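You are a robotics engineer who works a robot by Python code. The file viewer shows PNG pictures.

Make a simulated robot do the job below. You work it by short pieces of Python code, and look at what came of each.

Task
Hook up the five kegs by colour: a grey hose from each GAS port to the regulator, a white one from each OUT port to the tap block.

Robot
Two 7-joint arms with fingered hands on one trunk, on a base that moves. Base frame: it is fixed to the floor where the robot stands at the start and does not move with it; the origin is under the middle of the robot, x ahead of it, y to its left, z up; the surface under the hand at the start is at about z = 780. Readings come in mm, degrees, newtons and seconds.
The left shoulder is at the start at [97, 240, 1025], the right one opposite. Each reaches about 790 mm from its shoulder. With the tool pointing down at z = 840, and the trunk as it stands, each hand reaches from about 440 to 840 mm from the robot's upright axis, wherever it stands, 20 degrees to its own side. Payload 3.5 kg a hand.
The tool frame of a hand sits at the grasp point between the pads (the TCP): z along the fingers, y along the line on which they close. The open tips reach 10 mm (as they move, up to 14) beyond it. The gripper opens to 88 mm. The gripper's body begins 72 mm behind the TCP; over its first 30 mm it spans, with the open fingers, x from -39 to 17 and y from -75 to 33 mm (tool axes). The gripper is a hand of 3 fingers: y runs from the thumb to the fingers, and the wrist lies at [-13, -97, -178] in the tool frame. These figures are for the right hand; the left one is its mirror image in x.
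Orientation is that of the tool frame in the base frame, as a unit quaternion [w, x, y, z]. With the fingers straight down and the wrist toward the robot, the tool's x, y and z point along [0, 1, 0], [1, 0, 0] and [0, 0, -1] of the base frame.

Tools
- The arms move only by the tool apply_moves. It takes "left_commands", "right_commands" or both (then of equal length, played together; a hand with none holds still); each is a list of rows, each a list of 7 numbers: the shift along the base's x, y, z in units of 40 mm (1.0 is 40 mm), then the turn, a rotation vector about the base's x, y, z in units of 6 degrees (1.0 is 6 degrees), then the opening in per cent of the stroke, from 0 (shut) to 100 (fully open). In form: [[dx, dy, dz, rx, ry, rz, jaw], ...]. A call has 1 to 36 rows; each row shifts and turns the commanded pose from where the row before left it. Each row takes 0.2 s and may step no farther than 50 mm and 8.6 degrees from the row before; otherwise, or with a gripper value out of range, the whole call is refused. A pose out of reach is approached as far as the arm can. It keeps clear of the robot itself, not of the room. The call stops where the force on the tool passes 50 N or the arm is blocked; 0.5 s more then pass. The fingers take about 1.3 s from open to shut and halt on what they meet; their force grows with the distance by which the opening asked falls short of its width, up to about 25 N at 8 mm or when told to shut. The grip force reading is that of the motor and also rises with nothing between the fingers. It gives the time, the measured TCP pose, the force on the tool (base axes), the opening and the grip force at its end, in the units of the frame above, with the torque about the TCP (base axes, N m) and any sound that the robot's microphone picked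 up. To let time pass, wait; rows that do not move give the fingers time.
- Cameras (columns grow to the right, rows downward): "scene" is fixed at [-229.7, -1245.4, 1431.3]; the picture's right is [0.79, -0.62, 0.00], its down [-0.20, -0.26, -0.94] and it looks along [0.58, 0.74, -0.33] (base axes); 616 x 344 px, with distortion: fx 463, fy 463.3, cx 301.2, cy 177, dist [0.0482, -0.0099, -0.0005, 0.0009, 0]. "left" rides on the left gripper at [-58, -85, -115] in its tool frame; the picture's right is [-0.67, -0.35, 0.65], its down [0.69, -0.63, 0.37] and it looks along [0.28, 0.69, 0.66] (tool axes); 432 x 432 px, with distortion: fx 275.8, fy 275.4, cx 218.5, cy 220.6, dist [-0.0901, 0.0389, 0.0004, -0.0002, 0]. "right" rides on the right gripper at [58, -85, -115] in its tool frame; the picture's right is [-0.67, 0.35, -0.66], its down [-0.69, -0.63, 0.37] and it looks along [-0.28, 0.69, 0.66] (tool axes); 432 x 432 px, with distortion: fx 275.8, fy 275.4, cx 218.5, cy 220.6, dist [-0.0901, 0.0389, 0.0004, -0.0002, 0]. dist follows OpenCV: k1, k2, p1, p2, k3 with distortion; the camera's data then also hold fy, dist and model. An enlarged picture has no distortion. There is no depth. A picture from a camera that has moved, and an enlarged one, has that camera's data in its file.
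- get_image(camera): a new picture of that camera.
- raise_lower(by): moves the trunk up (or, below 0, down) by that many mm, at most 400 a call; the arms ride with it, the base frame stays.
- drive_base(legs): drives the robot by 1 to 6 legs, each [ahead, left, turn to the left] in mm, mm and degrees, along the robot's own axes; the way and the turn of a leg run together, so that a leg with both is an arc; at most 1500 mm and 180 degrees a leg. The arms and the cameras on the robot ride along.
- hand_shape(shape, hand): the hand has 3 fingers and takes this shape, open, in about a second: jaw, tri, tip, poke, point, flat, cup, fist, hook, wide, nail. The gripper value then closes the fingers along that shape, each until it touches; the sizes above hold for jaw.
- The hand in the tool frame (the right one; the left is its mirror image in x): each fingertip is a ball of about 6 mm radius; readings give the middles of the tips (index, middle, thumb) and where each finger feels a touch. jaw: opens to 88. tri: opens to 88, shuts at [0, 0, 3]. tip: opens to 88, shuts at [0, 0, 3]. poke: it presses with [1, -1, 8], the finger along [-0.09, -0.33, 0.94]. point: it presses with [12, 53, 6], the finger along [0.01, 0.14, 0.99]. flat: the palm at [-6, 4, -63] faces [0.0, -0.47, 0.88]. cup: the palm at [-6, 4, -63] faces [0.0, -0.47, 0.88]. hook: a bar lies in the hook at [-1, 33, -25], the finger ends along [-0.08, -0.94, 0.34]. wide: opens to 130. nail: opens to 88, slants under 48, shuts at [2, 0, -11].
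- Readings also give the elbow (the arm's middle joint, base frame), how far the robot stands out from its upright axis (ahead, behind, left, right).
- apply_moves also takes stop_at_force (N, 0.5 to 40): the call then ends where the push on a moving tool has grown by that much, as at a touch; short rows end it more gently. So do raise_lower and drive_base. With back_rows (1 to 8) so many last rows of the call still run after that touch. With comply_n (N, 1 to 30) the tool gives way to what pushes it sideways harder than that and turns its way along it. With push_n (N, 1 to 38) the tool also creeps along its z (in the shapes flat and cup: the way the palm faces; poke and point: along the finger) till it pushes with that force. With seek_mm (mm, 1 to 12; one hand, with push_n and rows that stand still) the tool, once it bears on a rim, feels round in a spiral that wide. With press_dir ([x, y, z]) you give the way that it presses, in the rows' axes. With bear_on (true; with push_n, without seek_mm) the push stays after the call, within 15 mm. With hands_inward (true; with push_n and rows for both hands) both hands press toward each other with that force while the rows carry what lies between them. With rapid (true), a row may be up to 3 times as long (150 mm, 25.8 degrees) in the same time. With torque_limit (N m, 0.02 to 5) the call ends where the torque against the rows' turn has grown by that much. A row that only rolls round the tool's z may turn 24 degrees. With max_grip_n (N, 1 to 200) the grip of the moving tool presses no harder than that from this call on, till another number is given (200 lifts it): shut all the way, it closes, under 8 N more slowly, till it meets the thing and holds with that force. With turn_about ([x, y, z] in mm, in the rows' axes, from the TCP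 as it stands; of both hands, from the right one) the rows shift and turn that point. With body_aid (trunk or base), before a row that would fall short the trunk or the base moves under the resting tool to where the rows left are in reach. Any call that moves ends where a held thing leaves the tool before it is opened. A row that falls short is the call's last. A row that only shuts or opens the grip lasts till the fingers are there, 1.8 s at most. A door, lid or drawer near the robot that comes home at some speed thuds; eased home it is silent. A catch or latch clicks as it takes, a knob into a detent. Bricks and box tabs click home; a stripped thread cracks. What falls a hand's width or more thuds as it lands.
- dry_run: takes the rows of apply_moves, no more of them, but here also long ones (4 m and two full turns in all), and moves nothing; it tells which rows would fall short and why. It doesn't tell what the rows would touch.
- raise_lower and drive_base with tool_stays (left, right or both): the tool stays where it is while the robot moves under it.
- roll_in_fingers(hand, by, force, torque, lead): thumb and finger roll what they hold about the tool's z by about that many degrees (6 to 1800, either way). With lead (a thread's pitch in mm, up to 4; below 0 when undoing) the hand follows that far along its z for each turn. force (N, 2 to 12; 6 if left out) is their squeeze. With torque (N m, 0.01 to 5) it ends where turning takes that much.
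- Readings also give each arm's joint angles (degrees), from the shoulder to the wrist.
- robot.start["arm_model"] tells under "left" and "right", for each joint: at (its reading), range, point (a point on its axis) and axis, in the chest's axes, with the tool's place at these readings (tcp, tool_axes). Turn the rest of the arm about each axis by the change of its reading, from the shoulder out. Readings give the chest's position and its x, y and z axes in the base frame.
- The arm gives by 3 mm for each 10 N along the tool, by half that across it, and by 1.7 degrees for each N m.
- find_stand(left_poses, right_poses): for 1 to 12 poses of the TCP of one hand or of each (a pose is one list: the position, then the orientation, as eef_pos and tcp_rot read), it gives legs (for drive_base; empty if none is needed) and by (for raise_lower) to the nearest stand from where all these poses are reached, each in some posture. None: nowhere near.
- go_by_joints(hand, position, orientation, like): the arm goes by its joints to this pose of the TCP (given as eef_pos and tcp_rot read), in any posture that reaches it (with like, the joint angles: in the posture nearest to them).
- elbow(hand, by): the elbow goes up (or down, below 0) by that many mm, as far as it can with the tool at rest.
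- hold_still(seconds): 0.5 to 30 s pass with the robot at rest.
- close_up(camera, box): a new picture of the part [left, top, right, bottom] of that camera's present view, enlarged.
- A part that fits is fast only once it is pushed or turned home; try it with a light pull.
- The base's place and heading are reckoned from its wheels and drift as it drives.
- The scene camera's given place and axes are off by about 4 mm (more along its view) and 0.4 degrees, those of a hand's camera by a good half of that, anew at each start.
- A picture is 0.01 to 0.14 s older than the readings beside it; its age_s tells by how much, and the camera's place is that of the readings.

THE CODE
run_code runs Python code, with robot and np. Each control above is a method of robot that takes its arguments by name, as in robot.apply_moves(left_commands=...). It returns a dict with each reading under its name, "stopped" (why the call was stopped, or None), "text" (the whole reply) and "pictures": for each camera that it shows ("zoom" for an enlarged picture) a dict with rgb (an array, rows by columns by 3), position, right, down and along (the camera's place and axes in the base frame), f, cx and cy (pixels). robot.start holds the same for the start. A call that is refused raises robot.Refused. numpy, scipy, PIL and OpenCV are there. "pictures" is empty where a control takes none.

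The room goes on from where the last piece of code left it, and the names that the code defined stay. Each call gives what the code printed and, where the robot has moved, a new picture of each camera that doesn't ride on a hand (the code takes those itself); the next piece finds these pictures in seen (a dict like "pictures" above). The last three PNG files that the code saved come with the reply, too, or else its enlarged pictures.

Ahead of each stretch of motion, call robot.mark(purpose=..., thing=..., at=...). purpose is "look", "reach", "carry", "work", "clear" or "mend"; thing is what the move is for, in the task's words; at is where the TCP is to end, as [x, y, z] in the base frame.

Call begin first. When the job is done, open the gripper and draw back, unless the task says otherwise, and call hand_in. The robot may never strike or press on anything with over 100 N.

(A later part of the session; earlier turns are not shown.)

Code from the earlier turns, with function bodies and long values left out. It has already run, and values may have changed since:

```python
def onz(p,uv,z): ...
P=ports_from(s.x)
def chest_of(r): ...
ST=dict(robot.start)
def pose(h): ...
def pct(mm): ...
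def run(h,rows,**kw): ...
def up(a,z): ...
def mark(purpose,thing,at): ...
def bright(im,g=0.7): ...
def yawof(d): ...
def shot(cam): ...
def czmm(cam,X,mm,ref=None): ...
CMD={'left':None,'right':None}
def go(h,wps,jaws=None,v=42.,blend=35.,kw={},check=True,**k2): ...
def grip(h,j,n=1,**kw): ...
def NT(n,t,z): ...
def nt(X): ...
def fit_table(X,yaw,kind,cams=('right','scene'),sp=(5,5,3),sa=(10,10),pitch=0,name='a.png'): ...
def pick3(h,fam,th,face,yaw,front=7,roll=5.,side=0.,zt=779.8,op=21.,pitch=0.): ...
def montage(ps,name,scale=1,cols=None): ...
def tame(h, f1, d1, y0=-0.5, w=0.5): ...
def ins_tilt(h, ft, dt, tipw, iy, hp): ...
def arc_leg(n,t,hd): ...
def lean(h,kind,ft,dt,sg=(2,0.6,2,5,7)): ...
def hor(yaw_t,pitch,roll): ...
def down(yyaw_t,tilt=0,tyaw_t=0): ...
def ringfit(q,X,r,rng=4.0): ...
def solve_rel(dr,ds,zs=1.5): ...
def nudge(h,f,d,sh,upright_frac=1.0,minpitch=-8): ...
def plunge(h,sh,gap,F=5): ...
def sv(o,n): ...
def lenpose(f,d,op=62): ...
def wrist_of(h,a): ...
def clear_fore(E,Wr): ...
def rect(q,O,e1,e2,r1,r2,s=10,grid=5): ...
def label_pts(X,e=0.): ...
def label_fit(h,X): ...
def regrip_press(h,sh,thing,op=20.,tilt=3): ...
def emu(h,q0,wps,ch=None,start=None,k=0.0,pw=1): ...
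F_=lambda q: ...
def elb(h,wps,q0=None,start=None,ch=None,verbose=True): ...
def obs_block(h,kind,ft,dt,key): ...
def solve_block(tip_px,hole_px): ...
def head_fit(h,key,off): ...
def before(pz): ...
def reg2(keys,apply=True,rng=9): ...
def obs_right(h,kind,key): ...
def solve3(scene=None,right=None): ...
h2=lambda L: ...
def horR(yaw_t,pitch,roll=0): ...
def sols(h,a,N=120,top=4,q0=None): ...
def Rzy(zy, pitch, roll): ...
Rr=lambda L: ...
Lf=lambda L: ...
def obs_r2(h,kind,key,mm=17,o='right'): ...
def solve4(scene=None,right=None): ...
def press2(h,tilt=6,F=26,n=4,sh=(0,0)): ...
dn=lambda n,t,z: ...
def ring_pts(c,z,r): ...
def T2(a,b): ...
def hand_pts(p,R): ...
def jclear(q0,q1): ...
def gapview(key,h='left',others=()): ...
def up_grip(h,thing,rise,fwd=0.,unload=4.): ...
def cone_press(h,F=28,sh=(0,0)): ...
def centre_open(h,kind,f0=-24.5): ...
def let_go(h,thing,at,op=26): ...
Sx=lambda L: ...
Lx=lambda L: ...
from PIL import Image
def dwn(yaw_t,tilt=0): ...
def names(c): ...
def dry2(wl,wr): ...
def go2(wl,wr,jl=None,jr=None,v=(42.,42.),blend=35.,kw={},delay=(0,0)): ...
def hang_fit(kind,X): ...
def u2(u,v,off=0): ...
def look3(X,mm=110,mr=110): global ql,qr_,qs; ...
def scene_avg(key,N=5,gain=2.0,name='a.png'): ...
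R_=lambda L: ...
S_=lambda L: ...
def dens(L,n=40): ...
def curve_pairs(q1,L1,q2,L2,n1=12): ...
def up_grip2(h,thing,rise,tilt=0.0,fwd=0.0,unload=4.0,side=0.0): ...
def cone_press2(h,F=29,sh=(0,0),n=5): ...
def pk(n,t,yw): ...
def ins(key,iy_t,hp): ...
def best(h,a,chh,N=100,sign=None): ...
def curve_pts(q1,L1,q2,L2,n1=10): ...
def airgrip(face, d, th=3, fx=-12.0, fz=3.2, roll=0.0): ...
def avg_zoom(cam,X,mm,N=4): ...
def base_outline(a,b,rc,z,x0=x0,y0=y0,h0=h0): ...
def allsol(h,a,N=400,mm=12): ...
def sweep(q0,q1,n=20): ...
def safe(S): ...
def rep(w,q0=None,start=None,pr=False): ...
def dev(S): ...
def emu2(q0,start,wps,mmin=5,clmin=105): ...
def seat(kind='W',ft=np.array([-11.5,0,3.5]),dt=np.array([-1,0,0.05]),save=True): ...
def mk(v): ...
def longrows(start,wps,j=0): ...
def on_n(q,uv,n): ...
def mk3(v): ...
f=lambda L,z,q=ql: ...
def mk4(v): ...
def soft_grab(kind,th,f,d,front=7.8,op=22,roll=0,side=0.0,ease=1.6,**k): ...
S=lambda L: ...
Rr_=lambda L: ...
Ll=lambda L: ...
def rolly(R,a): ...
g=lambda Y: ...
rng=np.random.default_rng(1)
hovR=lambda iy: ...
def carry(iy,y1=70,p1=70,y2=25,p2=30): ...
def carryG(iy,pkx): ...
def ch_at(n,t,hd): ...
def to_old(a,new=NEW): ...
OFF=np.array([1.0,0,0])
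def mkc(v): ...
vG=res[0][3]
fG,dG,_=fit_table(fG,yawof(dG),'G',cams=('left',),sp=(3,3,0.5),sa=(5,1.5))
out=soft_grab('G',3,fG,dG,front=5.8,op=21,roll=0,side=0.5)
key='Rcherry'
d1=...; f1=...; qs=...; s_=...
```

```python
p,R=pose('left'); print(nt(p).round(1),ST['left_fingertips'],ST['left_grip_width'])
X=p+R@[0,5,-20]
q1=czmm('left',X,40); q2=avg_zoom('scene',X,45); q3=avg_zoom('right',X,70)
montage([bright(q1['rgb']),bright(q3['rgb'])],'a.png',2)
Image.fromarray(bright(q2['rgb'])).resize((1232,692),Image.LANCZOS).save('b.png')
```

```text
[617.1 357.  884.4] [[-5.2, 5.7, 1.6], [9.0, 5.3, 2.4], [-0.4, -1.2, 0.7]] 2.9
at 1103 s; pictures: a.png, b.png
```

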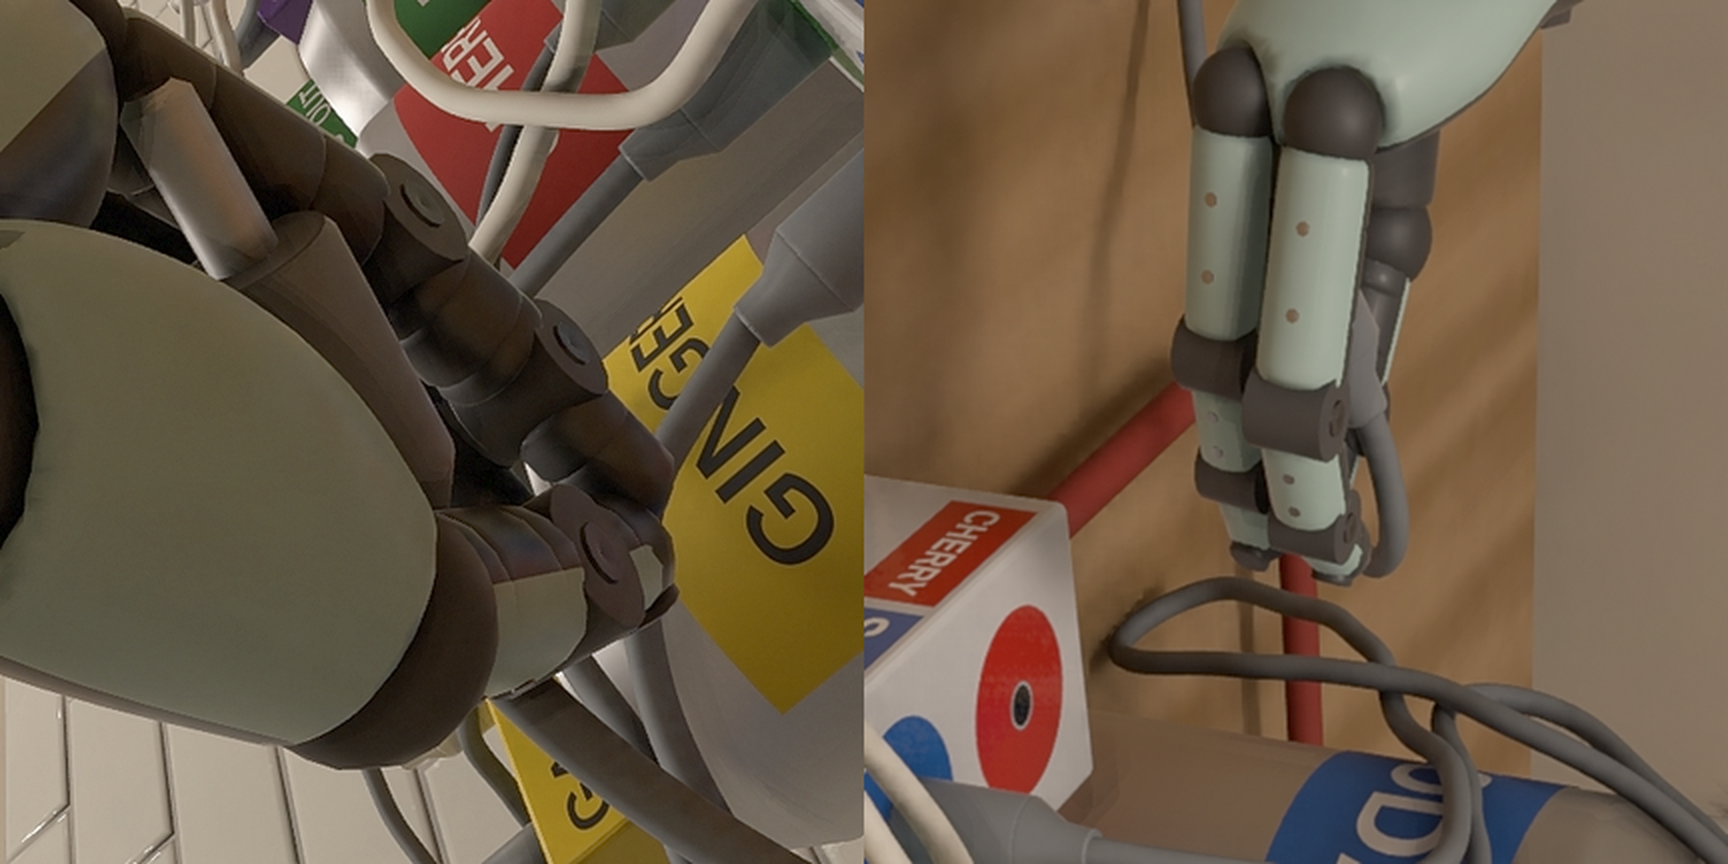

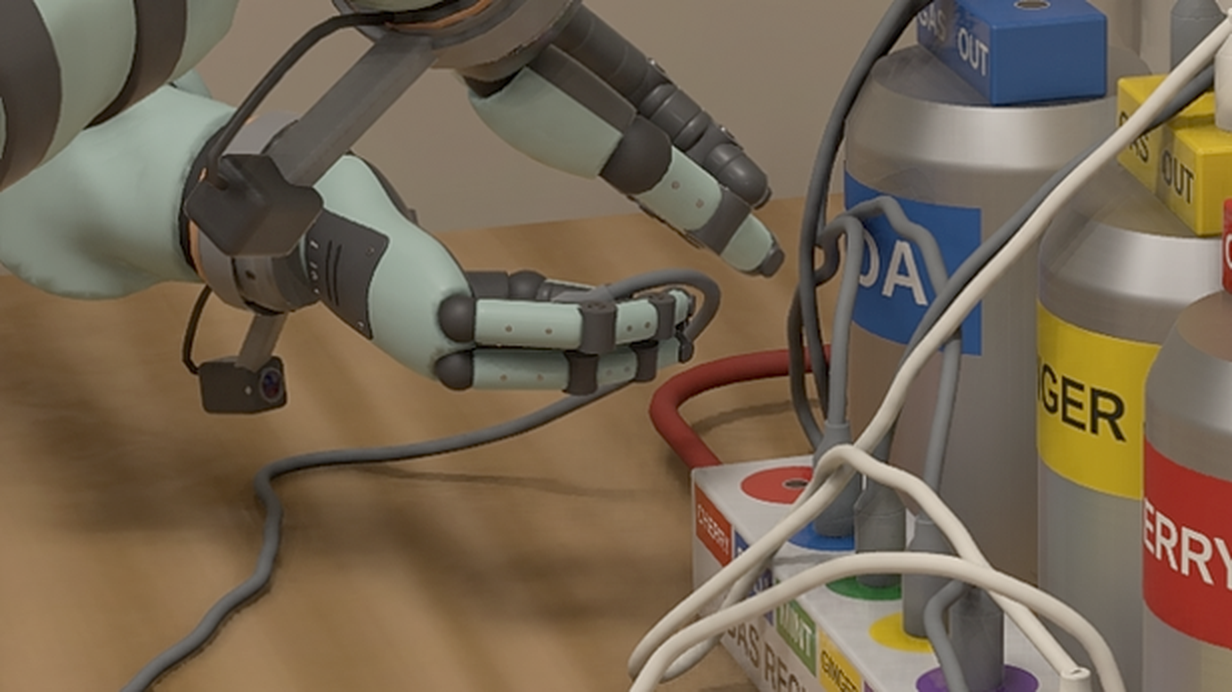

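```python
s1=qs['rgb'].shape[1]/1232
print('apex',nt(onz(qs,(498*s1,298*s1),800.)).round(),'leg',nt(onz(qs,(470*s1,378*s1),783.)).round(),'plug2',nt(onz(qs,(308*s1,477*s1),788.)).round(),'b',nt(onz(qs,(345*s1,477*s1),788.)).round())
qnow=np.array(ST['left_joint angles']); cur=pose('left')
W=[(NT(540,330,888),hor(25,20,0)),(NT(497,285,860),hor(65,65,0)),(NT(495,268,803),hor(88,87,0))]
o=emu2(qnow,cur,W,mmin=5,clmin=90); print(None if o is None else (np.round(o[:3]),o[3][::4].round(),o[3][-1].round()))
print(robot.dry_run(left_commands=longrows(cur,W))['text'][:100])
```

```text
apex [509. 494. 800.] leg [475. 411. 783.] plug2 [364. 283. 788.] b [383. 277. 788.]
(array([ 33., 144.,  11.]), array([[  86.,   50., -114.,   88.,  -52.,  -47.,   88.,  318.,  626., 1127.,  445.,  468.,  924.],
       [  86.,   48., -109.,  102.,  -14.,  -62.,   66.,  321.,  618., 1126.,  391.,  410.,  941.],
       [  83.,   43., -101.,  108.,   15.,  -85.,   62.,  327.,  596., 1106.,  351.,  349.,  961.],
       [  80.,   39.,  -92.,  107.,   30.,  -92.,   68.,  329.,  581., 1089.,  352.,  316.,  981.],
       [  78.,   36.,  -84.,  104.,   44.,  -98.,   75.,  329.,  566., 1074.,  360.,  290., 1002.],
       [  76.,   33.,  -77.,  100.,   55., -102.,   83.,  328.,  553., 1063.,  374.,  273., 1020.],
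       [  73.,   30.,  -73.,   96.,   60., -102.,   93.,  324.,  547., 1046.,  388.,  269., 1015.],
       [  68.,   28.,  -70.,   92.,   57.,  -98.,  105.,  312.,  546., 1019.,  396.,  273.,  989.]]), array([  67.,   28.,  -69.,   91.,   56.,  -96.,  108.,  309.,  546., 1012.,  398.,  275.,  981.]))
every row is in reach
left fingertips at the last pose, as now bent (base frame): [[559.0, 92.0, 802
at 1103 s; pictures: scene
```

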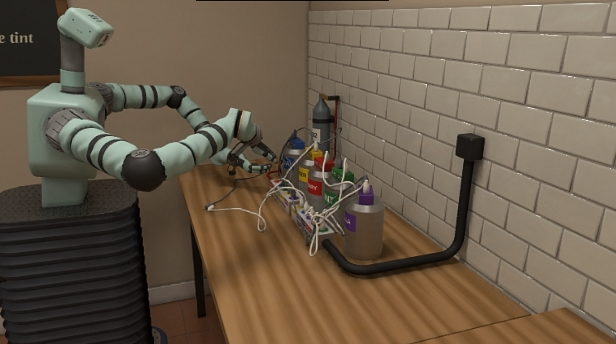

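```python
W[-1]=(NT(495,262,801),hor(88,87,0))
mark('mend','grey cherry hose: lay the plug down to grip it anew',W[-1][0])
r=go('left',W,v=38)
p,R=pose('left')
q1=shot('left'); q2=czmm('scene',p,90)
Image.fromarray(bright(q1['rgb'])).resize((864,864),Image.LANCZOS).save('a.png')
Image.fromarray(bright(q2['rgb'])).resize((1232,692),Image.LANCZOS).save('b.png')
```

```text
t 1107.2  l p [553.8, 91.7, 800.5] F [0.0, -0.2, -0.7] w 0.0 gf 6.1 q [68, 28, -71, 91, 57, -96, 109] ez 1018
   | left_touch: [[-4.9, 9.0, -20.5], -, [-0.8, -3.7, -19.5]]
   | stops so far: 1
   err [ 1.1  1.3 -0.5] ang 0.28 rows 21
at 1107 s; pictures: scene, a.png, b.png
```

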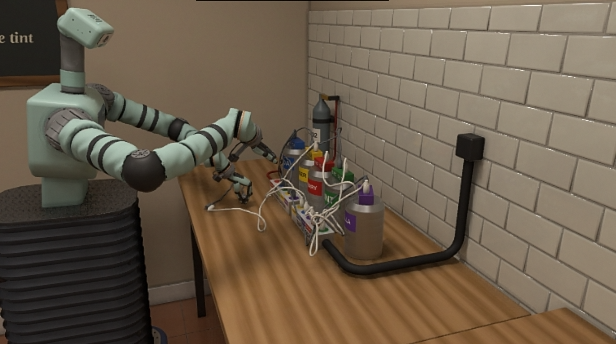

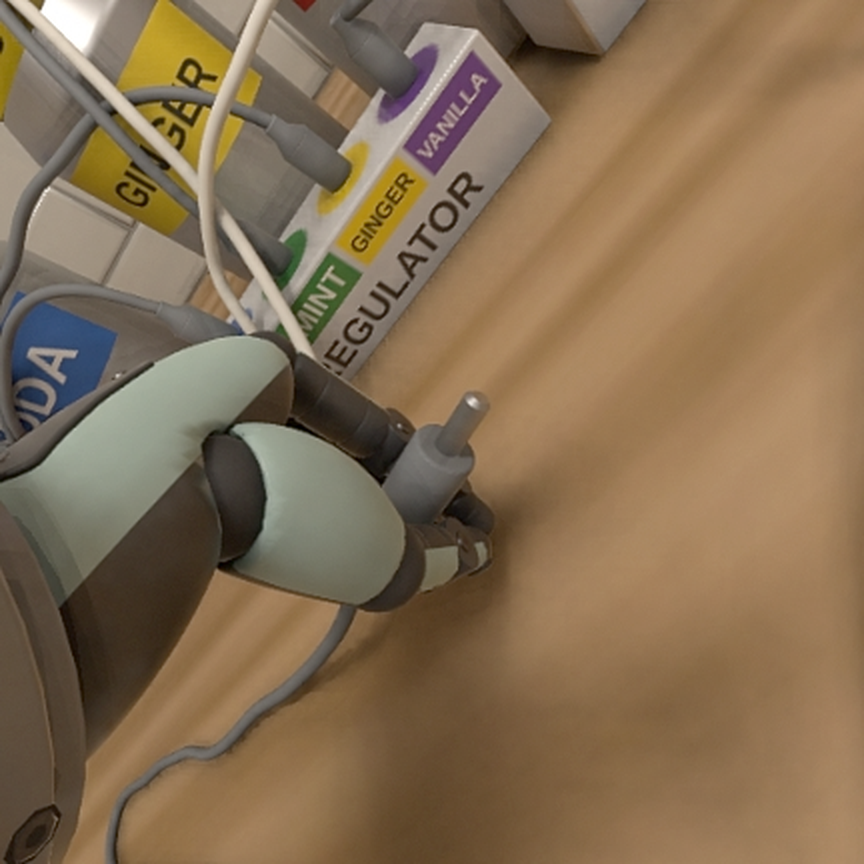

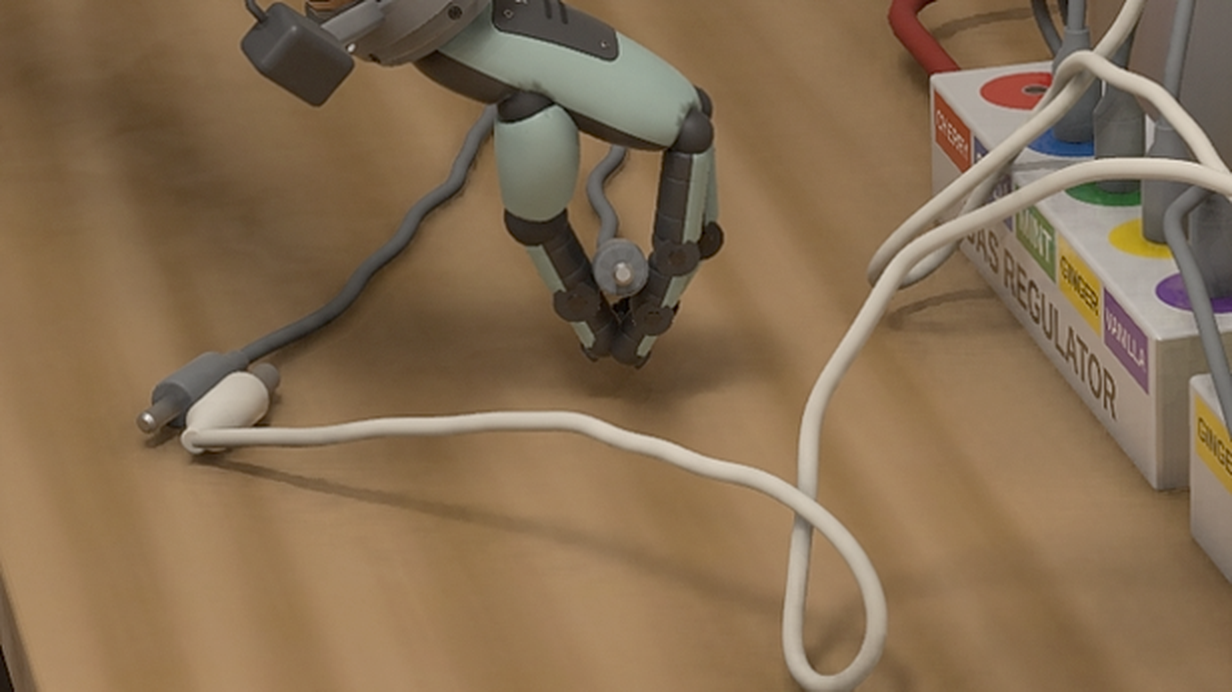

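```python
r=run('left',[[0,0,-7/40,0,0,0,0],[0,0,0,0,0,0,pct(25)],[0,0,0,0,0,0,pct(25)],[0,0,0,0,0,0,pct(25)]]); CMD['left']=None
p,R=pose('left'); print(nt(p).round(1))
q1=czmm('left',p+R@[-10,0,5],45); q2=czmm('scene',p,40)
montage([bright(q1['rgb']),bright(q2['rgb'])],'b.png',1.6)
```

```text
t 1108.7  l p [552.6, 90.1, 794.0] F [-0.1, -0.3, -0.4] w 25.1 gf 0.2 q [67, 27, -72, 90, 55, -95, 109] ez 1017
   | stops so far: 1
[495.  261.7 794. ]
at 1109 s; pictures: scene, b.png
```

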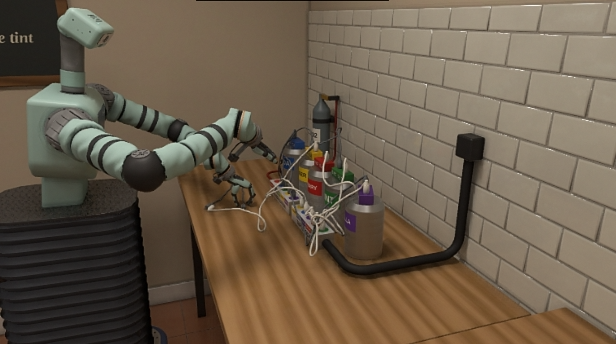

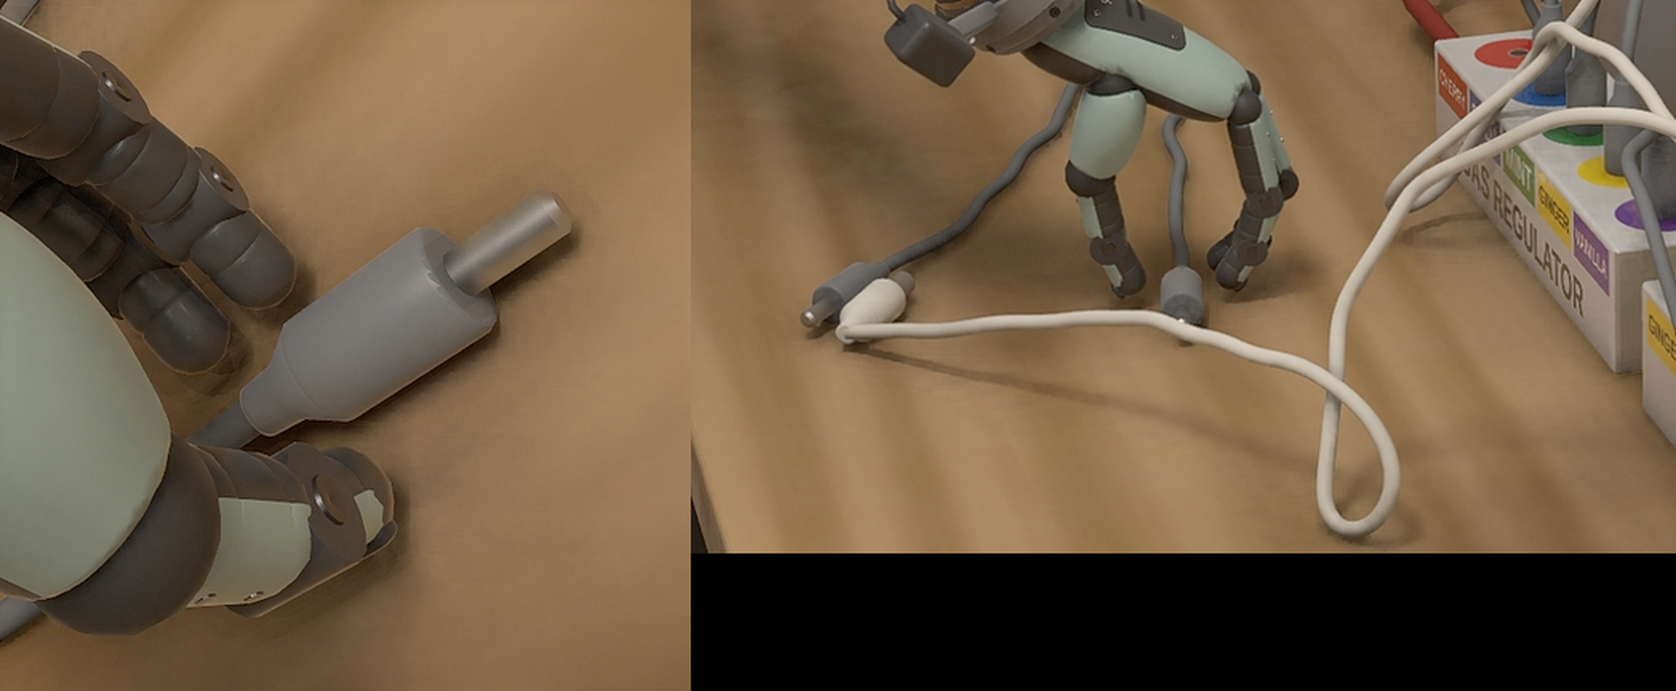

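```python
p,R=pose('left'); X0=p+R@[-28,2,6]; X0[2]=787.8
fG,dG,_=fit_table(X0,yawof(-R[:,0]),'G',cams=('left',),sp=(5,5,0.5),sa=(8,1.5))
pkG,ftp,dtp=pick3('left','B',3,fG,yawof(dG),front=5.8,roll=0,op=22,side=0.3); print(nt(pkG[0]).round(1),ftp.round(1))
```

```text
plug [539.3   66.43 787.56] nt [489.94 234.97 787.56] yaw -122.0 pitch 0.5 sc 0.58
[493.4 245.4 790.9] [-10.8   0.    3.9]
at 1109 s; pictures: a.png
```

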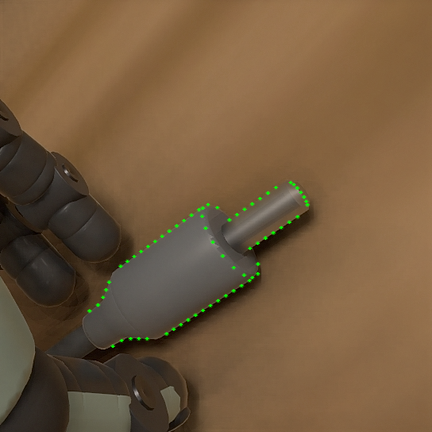

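```python
qnow=np.array(ST['left_joint angles']); cur=pose('left')
o=emu2(qnow,cur,[pkG],mmin=5,clmin=90); qpk=o[3][-1,:7]
def mkc(v):
    h_=up(ins('Rcherry',v[0],6.0),11)
    return [up(pkG,22),(NT(v[1],v[2],v[3]),hor(v[4],v[5],0)),(NT(v[6],v[7],v[8]),hor(v[9],v[10],0)),(h_[0]-40*h_[1][:,2]+[0,0,10],h_[1]),h_]
res=[]
for k in range(250):
    v=[rng.uniform(-16,-6),rng.uniform(495,520),rng.uniform(255,290),rng.uniform(840,870),rng.uniform(20,55),rng.uniform(45,80),rng.uniform(540,570),rng.uniform(320,350),rng.uniform(880,895),rng.uniform(-5,20),rng.uniform(12,35)]
    o=emu2(qpk,pkG,mkc(v),mmin=10,clmin=100)
    if o is not None: res.append((o[0],o[1],o[2],np.round(v),o[3][-1,:7].round(),o[3],np.abs(o[3][:,5]).min()))
res.sort(key=lambda r:-(min(r[0],28)-r[2]*0.8+min(r[6],30)*0.3-0.15*r[3][4])); print(len(res))
for r_ in res[:6]: print(np.round(r_[:3]),r_[3],r_[4],round(r_[6]))
vG=res[0][3]
print(robot.dry_run(left_commands=longrows(cur,[pkG]+mkc(vG)))['text'][:60])
```

```text
250
[ 37. 121.  15.] [-12. 501. 264. 842.  27.  45. 551. 325. 888.  19.  23.] [ 75.  44. -99.  67. -90. -38. 113.] 35
[ 36. 121.  11.] [ -7. 504. 257. 864.  51.  60. 564. 347. 882.  17.  12.] [  81.   43. -111.   70.  -67.  -45.  103.] 45
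[ 30. 121.  11.] [ -9. 505. 260. 857.  51.  45. 552. 325. 891.  15.  15.] [  84.   41. -117.   69.  -67.  -49.  110.] 49
[ 35. 121.  13.] [ -8. 503. 261. 851.  40.  59. 542. 337. 891.  18.  13.] [  79.   43. -107.   70.  -71.  -42.  103.] 42
[ 36. 121.  11.] [-15. 498. 257. 848.  52.  47. 557. 343. 886.  18.  22.] [  81.   42. -111.   64.  -85.  -47.  122.] 43
[ 37. 121.  14.] [ -7. 496. 266. 842.  38.  48. 556. 324. 893.  16.  21.] [  77.   44. -102.   70.  -75.  -39.  101.] 39
every row is in reach
left fingertips at the last pose, as n
at 1109 s; pictures: scene
```

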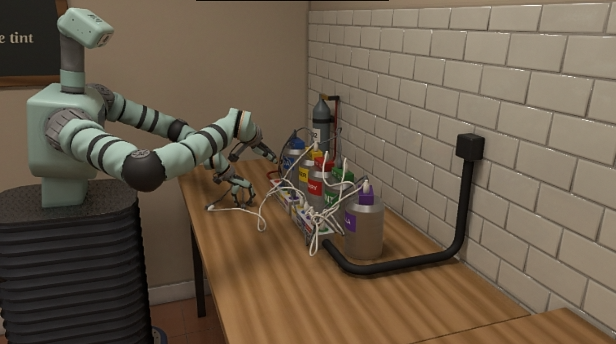

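```python
vG=np.array([-8,503,261,851,38,59,545,335,890,16,14.])
mark('reach','grey cherry hose',pkG[0])
r=go('left',[up(pkG,0.4)],jaws=[pct(23)],v=10)
p,R=pose('left'); print('tcp z',p[2].round(1),'plug in tool',((fG-p)@R).round(1),(dG@R).round(3))
```

```text
t 1110.9  l p [545.7, 75.1, 790.3] F [-0.2, 0.4, -0.8] w 23.7 gf 0.0 q [66, 30, -71, 91, 52, -78, 95] ez 1014
   | stops so far: 1
   err [-0.2 -0.1 -1. ] ang 0.33 rows 9
tcp z 790.3 plug in tool [-10.6  -0.8   3.3] [-1.    0.    0.04]
at 1111 s; pictures: scene
```

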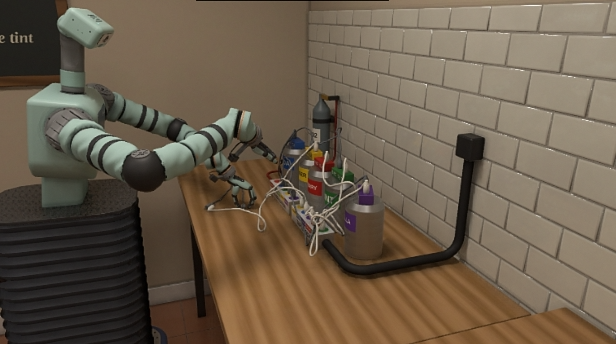

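```python
r=run('left',[[0,0,0.5/40,0,0,0,pct(23)]]); CMD['left']=None
z_=pose('left')[0][2]
if 790.6<=z_<=792.0:
    r=run('left',[[0,0,0,0,0,0,0]],max_grip_n=6)
    f1,d1,s_=seat('G',ft=np.array([-11,0,3.8]),dt=np.array([-1,0,0.05]))
```

```text
t 1111.3  l p [546.9, 76.3, 791.7] F [0.0, -0.8, 0.2] w 23.7 gf 0.0 q [66, 30, -71, 91, 52, -79, 95] ez 1016
   | stops so far: 1
t 1112.6  l p [547.3, 76.4, 791.6] F [-0.5, 0.0, 0.6] w 12.3 gf 6.0 q [66, 30, -71, 91, 52, -78, 95] ez 1016
   | left_touch: [[-4.2, 7.7, 5.5], [9.3, 6.7, 4.3], [0.3, -7.7, 1.8]]
   | stops so far: 1
inhand [-13.35   2.08   5.32] yaw 2.8 pitch 4.1 z0 4.4 y0 1.4 sc 0.226 [0.75]
   seat 2.4 pitch 4.1
at 1113 s; pictures: scene, a.png
```

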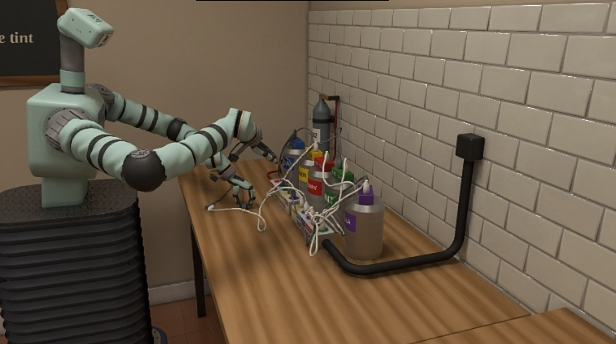

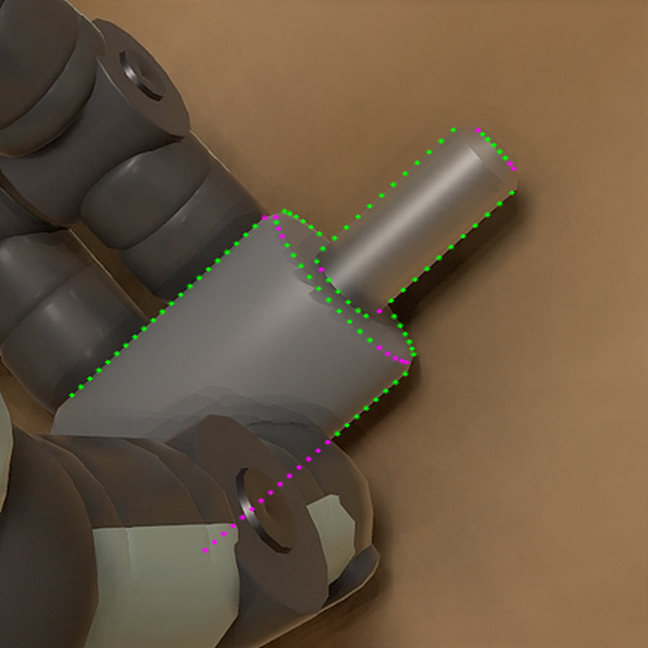

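```python
key='Rcherry'; mark('carry','grey cherry hose to the regulator',P[key]+[0,0,38])
r=run('left',[[0,0,1.0/40,0,0,0,0],[0,0,5/40,0,0,0,0],[0,0,10/40,0,0,0,0]],max_grip_n=14); CMD['left']=None
f1,d1,s_=seat('G',ft=f1,dt=d1,save=False)
if ST['left_grip_width']>8 and 0.8<s_<5.0:
    FT=tame('left',f1,d1); DT=d1; v=vG
    hov,tau=ins_tilt('left',FT,DT,P[key]+OFF+[0,0,11],v[0]-18.6,6.0)
    W=[(NT(v[1],v[2],v[3]),hor(v[4],v[5],0)),(NT(v[6],v[7],v[8]),hor(v[9],v[10],0)),(hov[0]-36*hov[1][:,2]+[0,0,10],hov[1]),hov]
    r=go('left',W,v=44)
    if ST['left_grip_width']>7: f2,d1=obs_block('left','G',FT,DT,key)
    else: look3(pose('left')[0],120,120)
```

```text
t 1113.6  l p [546.1, 75.9, 809.1] F [0.0, -0.7, 0.2] w 11.3 gf 14.1 q [68, 31, -70, 93, 55, -81, 95] ez 1024
   | left_touch: [[-4.0, 7.6, 4.4], [8.9, 6.1, 3.9], [0.6, -7.6, 3.5]]
   | stops so far: 1
inhand [-11.49   2.02   6.54] yaw 5.0 pitch 3.7 z0 5.8 y0 1.0 sc 0.219 [0.68]
   seat 4.4 pitch 3.7
t 1116.6 stopped in row 13 (left hand): the held thing left the tool; the commanded pose is now the measured one l p [599.0, 121.7, 873.0] F [0.1, 0.1, 0.0] w 0.0 gf 1.2 q [77, 43, -91, 108, 20, -78, 56] ez 1084
   | stops so far: 1
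   err [-130.8   -4.     3.1] ang 42.35 rows 19
at 1117 s; pictures: scene, a.png, b.png
```

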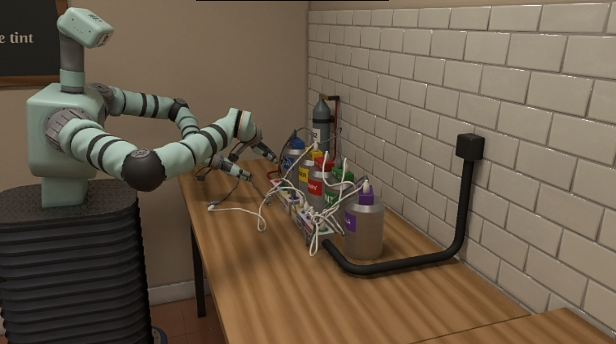

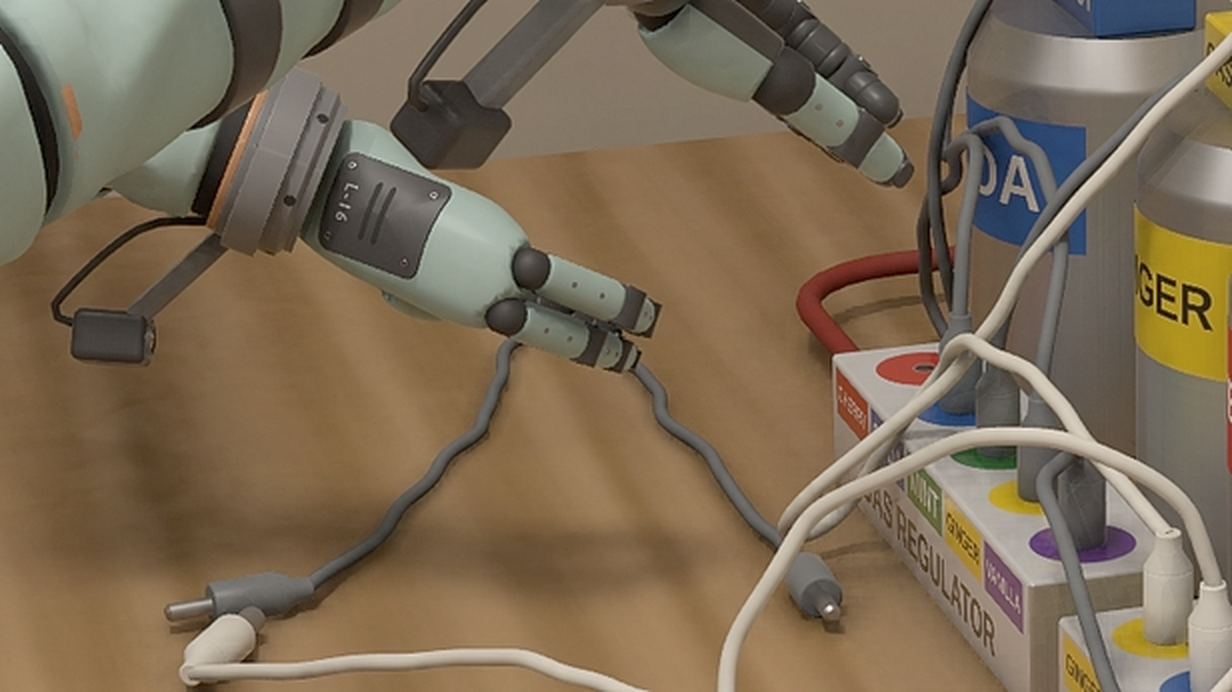

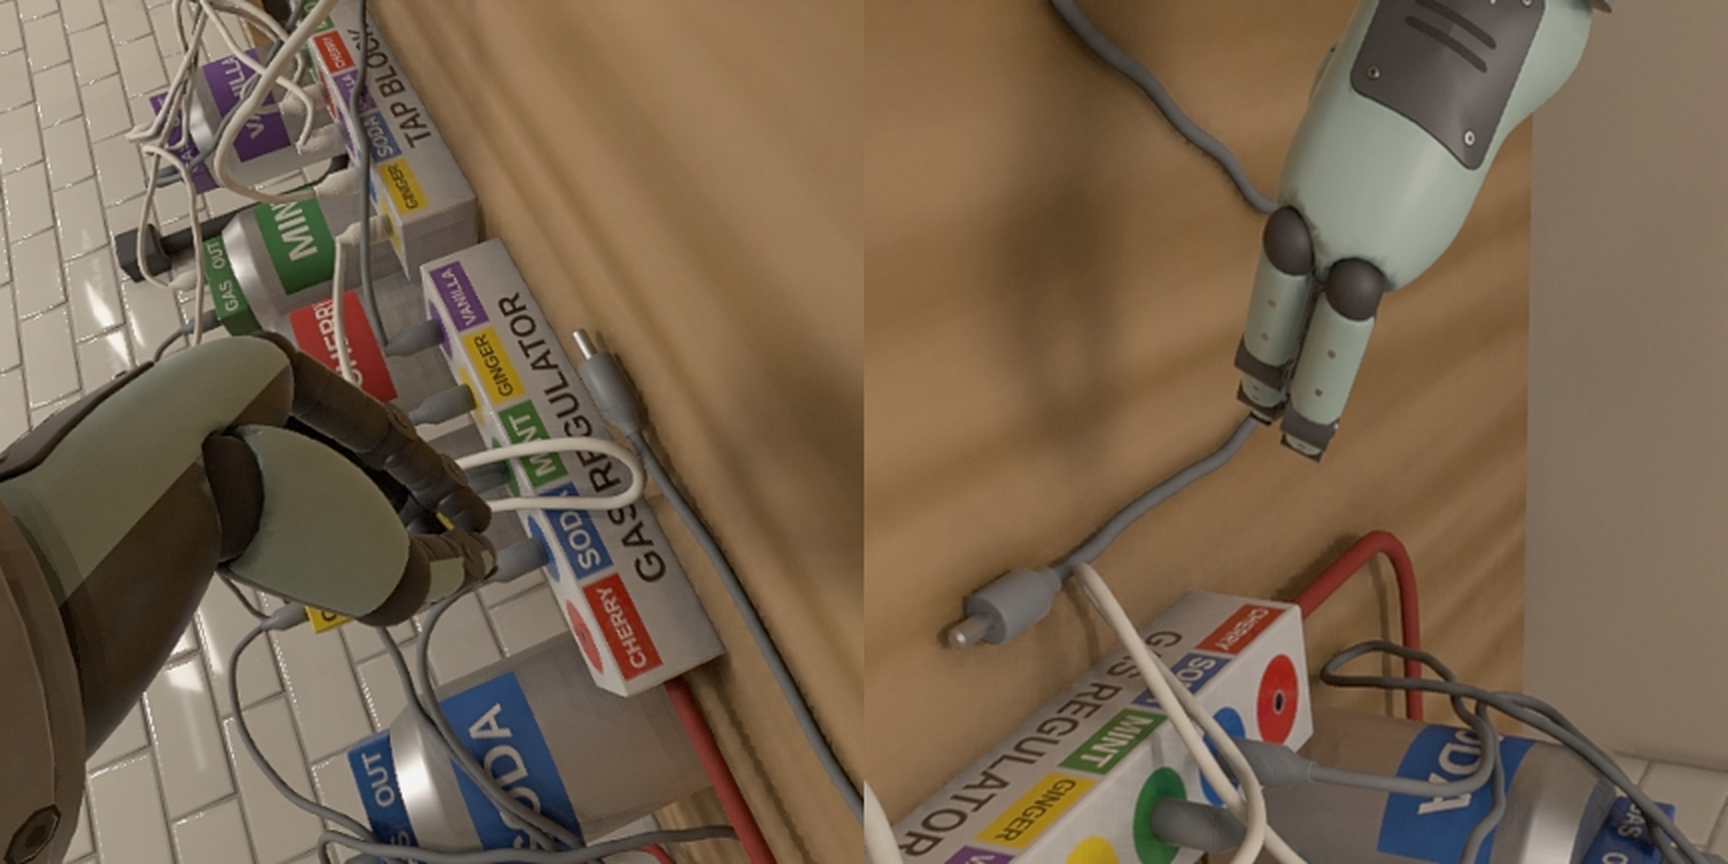

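```python
s1=qs['rgb'].shape[1]/1232
for nm,uv in(('p1 face',(823,600)),('p1 neck',(795,560)),('p2 face',(208,603)),('p2 neck',(310,587)),('b neck',(190,672)),('b face',(243,628))):
    print(nm,nt(onz(qs,(uv[0]*s1,uv[1]*s1),787.8)).round())
for uv in((380,535),(440,465),(483,420),(505,375),(515,345),(640,370),(665,415),(710,460),(760,520)):
    print(uv,nt(onz(qs,(uv[0]*s1,uv[1]*s1),782.6)).round())
print(nt(pose('left')[0]).round())
q2=czmm('scene',NT(390,310,790),45); Image.fromarray(bright(q2['rgb'])).resize((1232,692),Image.LANCZOS).save('a.png')
q3=shot('right'); Image.fromarray(bright(q3['rgb'])).resize((1000,1000),Image.LANCZOS).save('b.png')
```

```text
p1 face [586. 247. 788.]
p1 neck [586. 286. 788.]
p2 face [383. 315. 788.]
p2 neck [419. 318. 788.]
b neck [368. 256. 788.]
b face [391. 288. 788.]
(380, 535) [454. 372. 783.]
(440, 465) [488. 435. 783.]
(483, 420) [514. 478. 783.]
(505, 375) [533. 526. 783.]
(515, 345) [544. 560. 783.]
(640, 370) [585. 514. 783.]
(665, 415) [582. 460. 783.]
(710, 460) [586. 407. 783.]
(760, 520) [588. 341. 783.]
[529. 306. 873.]
at 1117 s; pictures: a.png, b.png
```

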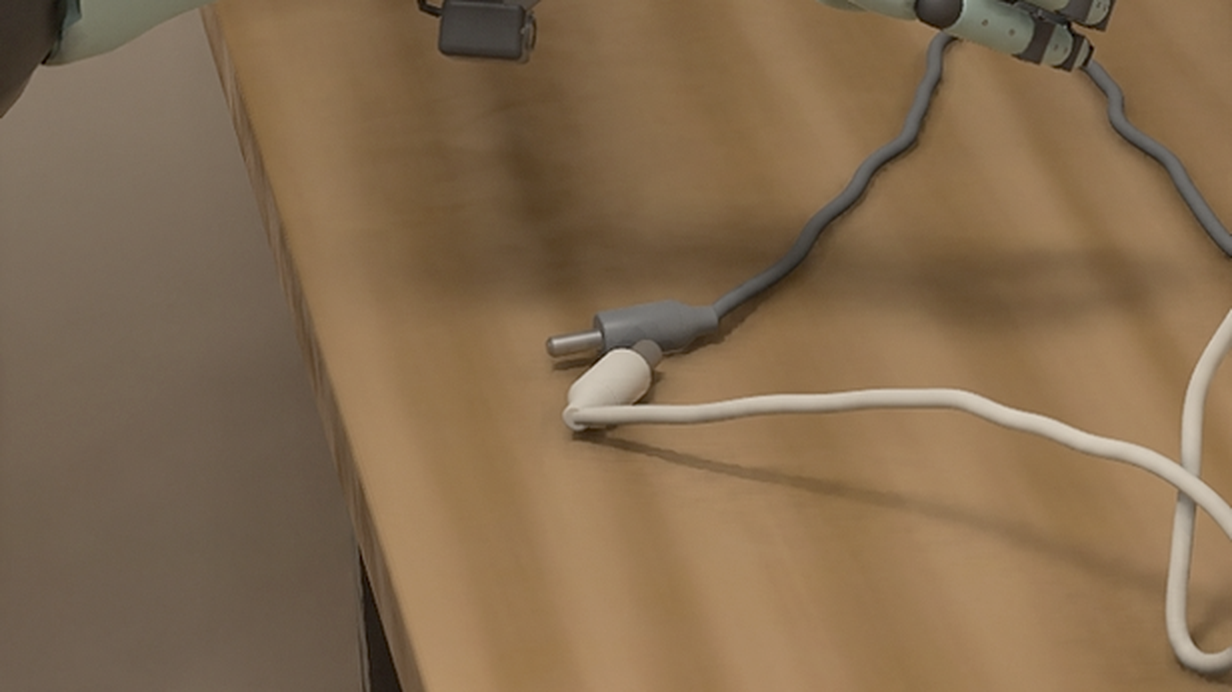

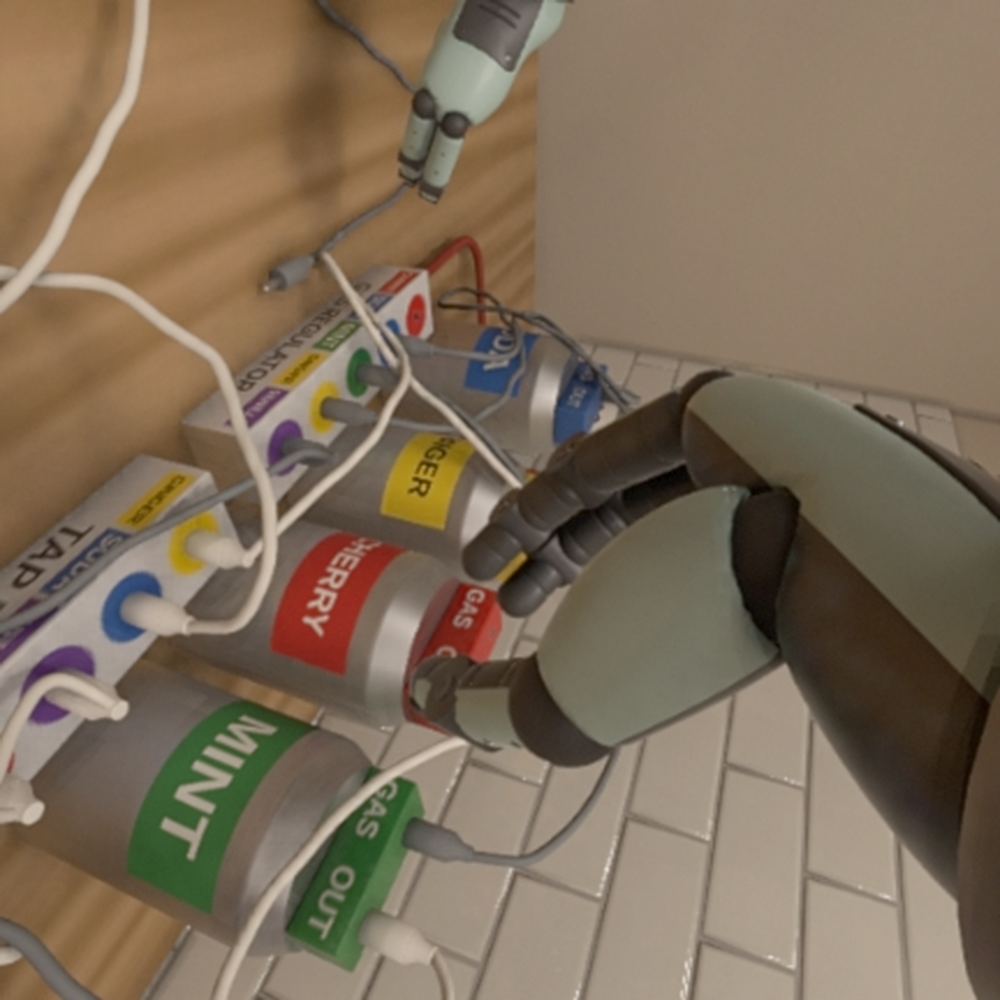

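```python
ch=chest_of(ST); qr0=np.array(ST['right_joint angles']); curR=pose('right'); print(qr0,nt(curR[0]).round())
PP=NT(432,338,790)
for yw in(-35,-20,125,145):
    print(yw,best('right',(PP,dwn(yw,0)),ch))
for nm,a in(('hi horR(20,0)',(NT(560,300,1430),horR(20,0))),('hi horR(30,20)',(NT(560,300,1430),horR(30,20))),('hi dwn(20,75)',(NT(560,300,1430),dwn(20,75))),('hi dwn(20,60)',(NT(560,300,1400),dwn(20,60))),
            ('H8 hi',(NT(645,255,1270),dwn(20,45))),('H8 G',(NT(735,234,1175),dwn(20,40))),('H8 pinch',(NT(520,420,860),dwn(30,20))),('H8 pinch',(NT(540,380,850),dwn(20,20)))):
    print(nm,best('right',a,ch))
```

```text
[ 57.   71.2 -35.7 102.3 108.1 -54.4 -55.6] [ 535.    6. 1029.]
-35  [65, -5, -65, 68, 60, -130, 152] m18 c188 | [99, -2, -107, 68, -142, 96, -77] m21 c188 |
-20  [76, 5, -81, 77, 67, -112, 144] m28 c188 | [104, 1, -113, 77, -140, 82, -75] m24 c188 |
125  [77, 6, -69, 43, 131, -86, -61] m29 c188 | [87, 8, -92, 43, -68, 75, 67] m31 c188 |
145 none
hi horR(20,0)  [110, 38, -42, 73, 100, -45, -72] m60 c484 | [110, 38, -42, 73, -103, 45, 85] m60 c484 |
hi horR(30,20)  [120, 27, -30, 41, 125, -81, -77] m39 c523 | [129, 35, -67, 41, -59, 67, 54] m39 c561 |
hi dwn(20,75)  [108, 35, -49, 88, 23, -63, 89] m56 c466 | [93, -16, 14, 87, 154, 60, 165] m7 c337 |
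hi dwn(20,60)  [112, 36, -51, 86, 45, -69, 82] m58 c488 | [97, -13, 13, 85, 148, 81, 159] m10 c356 |
H8 hi  [108, 39, -64, 76, 54, -53, 72] m62 c464 | [131, 42, -105, 76, -143, 33, -101] m21 c547 |
H8 G  [112, 29, -91, 45, 70, -23, 55] m43 c457 | [116, 28, -103, 45, -116, 18, -129] m43 c469 |
H8 pinch  [87, 10, -88, 71, 36, -53, 96] m33 c214 | [53, -9, -37, 70, 162, 63, -170] m2 c176 |
H8 pinch  [90, 12, -94, 72, 37, -59, 109] m35 c204 | [52, -6, -37, 71, 154, 67, -161] m10 c170 |
at 1117 s; pictures: none, as the robot has not moved
```

```python
qnow=np.array(ST['left_joint angles']); cur=pose('left')
sc0=(NT(425,328,790),hor(30,89,0))
o=emu2(qnow,cur,[up(sc0,45),sc0],mmin=5,clmin=90); print(np.round(o[:3]),o[3][-1].round()); qsc=o[3][-1,:7]
res=[]
for k in range(300):
    v=[rng.uniform(380,470),rng.uniform(640,720),rng.uniform(1120,1200),rng.uniform(-40,30),rng.uniform(20,70),rng.uniform(420,470),rng.uniform(420,520),rng.uniform(900,1000),rng.uniform(0,40),rng.uniform(50,85)]
    W=[up(sc0,35),(NT(*v[5:8]),hor(v[8],v[9],0)),(NT(*v[:3]),hor(v[3],v[4],0))]
    o=emu2(qsc,sc0,W,mmin=10,clmin=100)
    if o is not None: res.append((o[0],o[1],o[2],np.round(v),o[3][-1].round()))
res.sort(key=lambda r:-(min(r[0],28)-r[2]*0.8+0.2*r[3][4])); print(len(res))
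for r_ in res[:8]: print(np.round(r_[:3]),r_[3],r_[4])
```

```text
[ 30. 188.   5.] [  76.   54.  -93.  107.   60.  -34.   41.  298.  655. 1103.  385.  417.  968.]
55
[ 26. 206.   7.] [ 463.  661. 1130.   23.   48.  466.  477.  964.   26.   83.] [ 102.  118.  -87.  114.  127.  -45.  -52.   48.  784. 1251.  325.  709. 1272.]
[ 21. 206.   5.] [ 416.  707. 1154.   23.   52.  453.  456.  983.   33.   85.] [ 108.  126.  -88.  111.  141.  -60.  -57.    7.  784. 1241.  286.  756. 1302.]
[ 22. 206.  10.] [ 450.  651. 1135.   22.   62.  427.  466.  931.   14.   77.] [ 107.  113.  -88.  107.  141.  -64.  -45.   72.  782. 1254.  348.  714. 1299.]
[ 21. 206.   9.] [ 469.  717. 1158.   28.   58.  443.  473.  978.   12.   69.] [ 108.  114.  -88.   97.  141.  -65.  -49.   70.  782. 1253.  350.  763. 1316.]
[ 21. 206.   9.] [ 468.  712. 1140.   22.   51.  451.  516.  934.   22.   84.] [  98.  117.  -83.  102.  143.  -54.  -65.   51.  783. 1253.  336.  763. 1286.]
[ 22. 206.  10.] [ 446.  704. 1131.   23.   44.  451.  490.  955.   12.   70.] [ 104.  125.  -92.  114.  132.  -43.  -66.   13.  784. 1243.  298.  747. 1263.]
[ 16. 206.   6.] [ 390.  653. 1124.   20.   58.  469.  445.  954.   24.   70.] [ 110.  127.  -90.  120.  140.  -60.  -50.    3.  785. 1237.  279.  716. 1281.]
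[ 17. 206.   6.] [ 428.  663. 1138.   17.   52.  421.  464.  908.   31.   83.] [ 108.  122.  -89.  114.  141.  -56.  -60.   27.  785. 1245.  305.  727. 1286.]
at 1117 s; pictures: none, as the robot has not moved
```

```python
mark('mend','grey cherry hose: lift it by the plug neck',sc0[0])
r=go('left',[up(sc0,45)],jaws=[pct(18)],v=40)
f2p,d2p,_=fit_table(NT(386,322,787.8),-175-18.6,'G',cams=('left',),sp=(6,6,0.5),sa=(12,1.5))
ql=shot('left'); Image.fromarray(bright(ql['rgb'])).resize((864,864),Image.LANCZOS).save('b.png')
qs=czmm('scene',NT(500,430,800),130); Image.fromarray(bright(qs['rgb'])).resize((1232,692),Image.LANCZOS).save('c.png')
```

```text
t 1119.7  l p [506.0, 175.3, 835.4] F [-0.6, 0.2, 0.0] w 17.2 gf 0.1 q [80, 58, -90, 113, 65, -40, 42] ez 1126
   | stops so far: 1
   err [-1.4 -0.   0.4] ang 0.54 rows 10
plug [465.09 175.53 787.47] nt [384.81 314.7  787.47] yaw 168.9 pitch -0.8 sc 0.51
at 1120 s; pictures: scene, a.png, b.png, c.png
```

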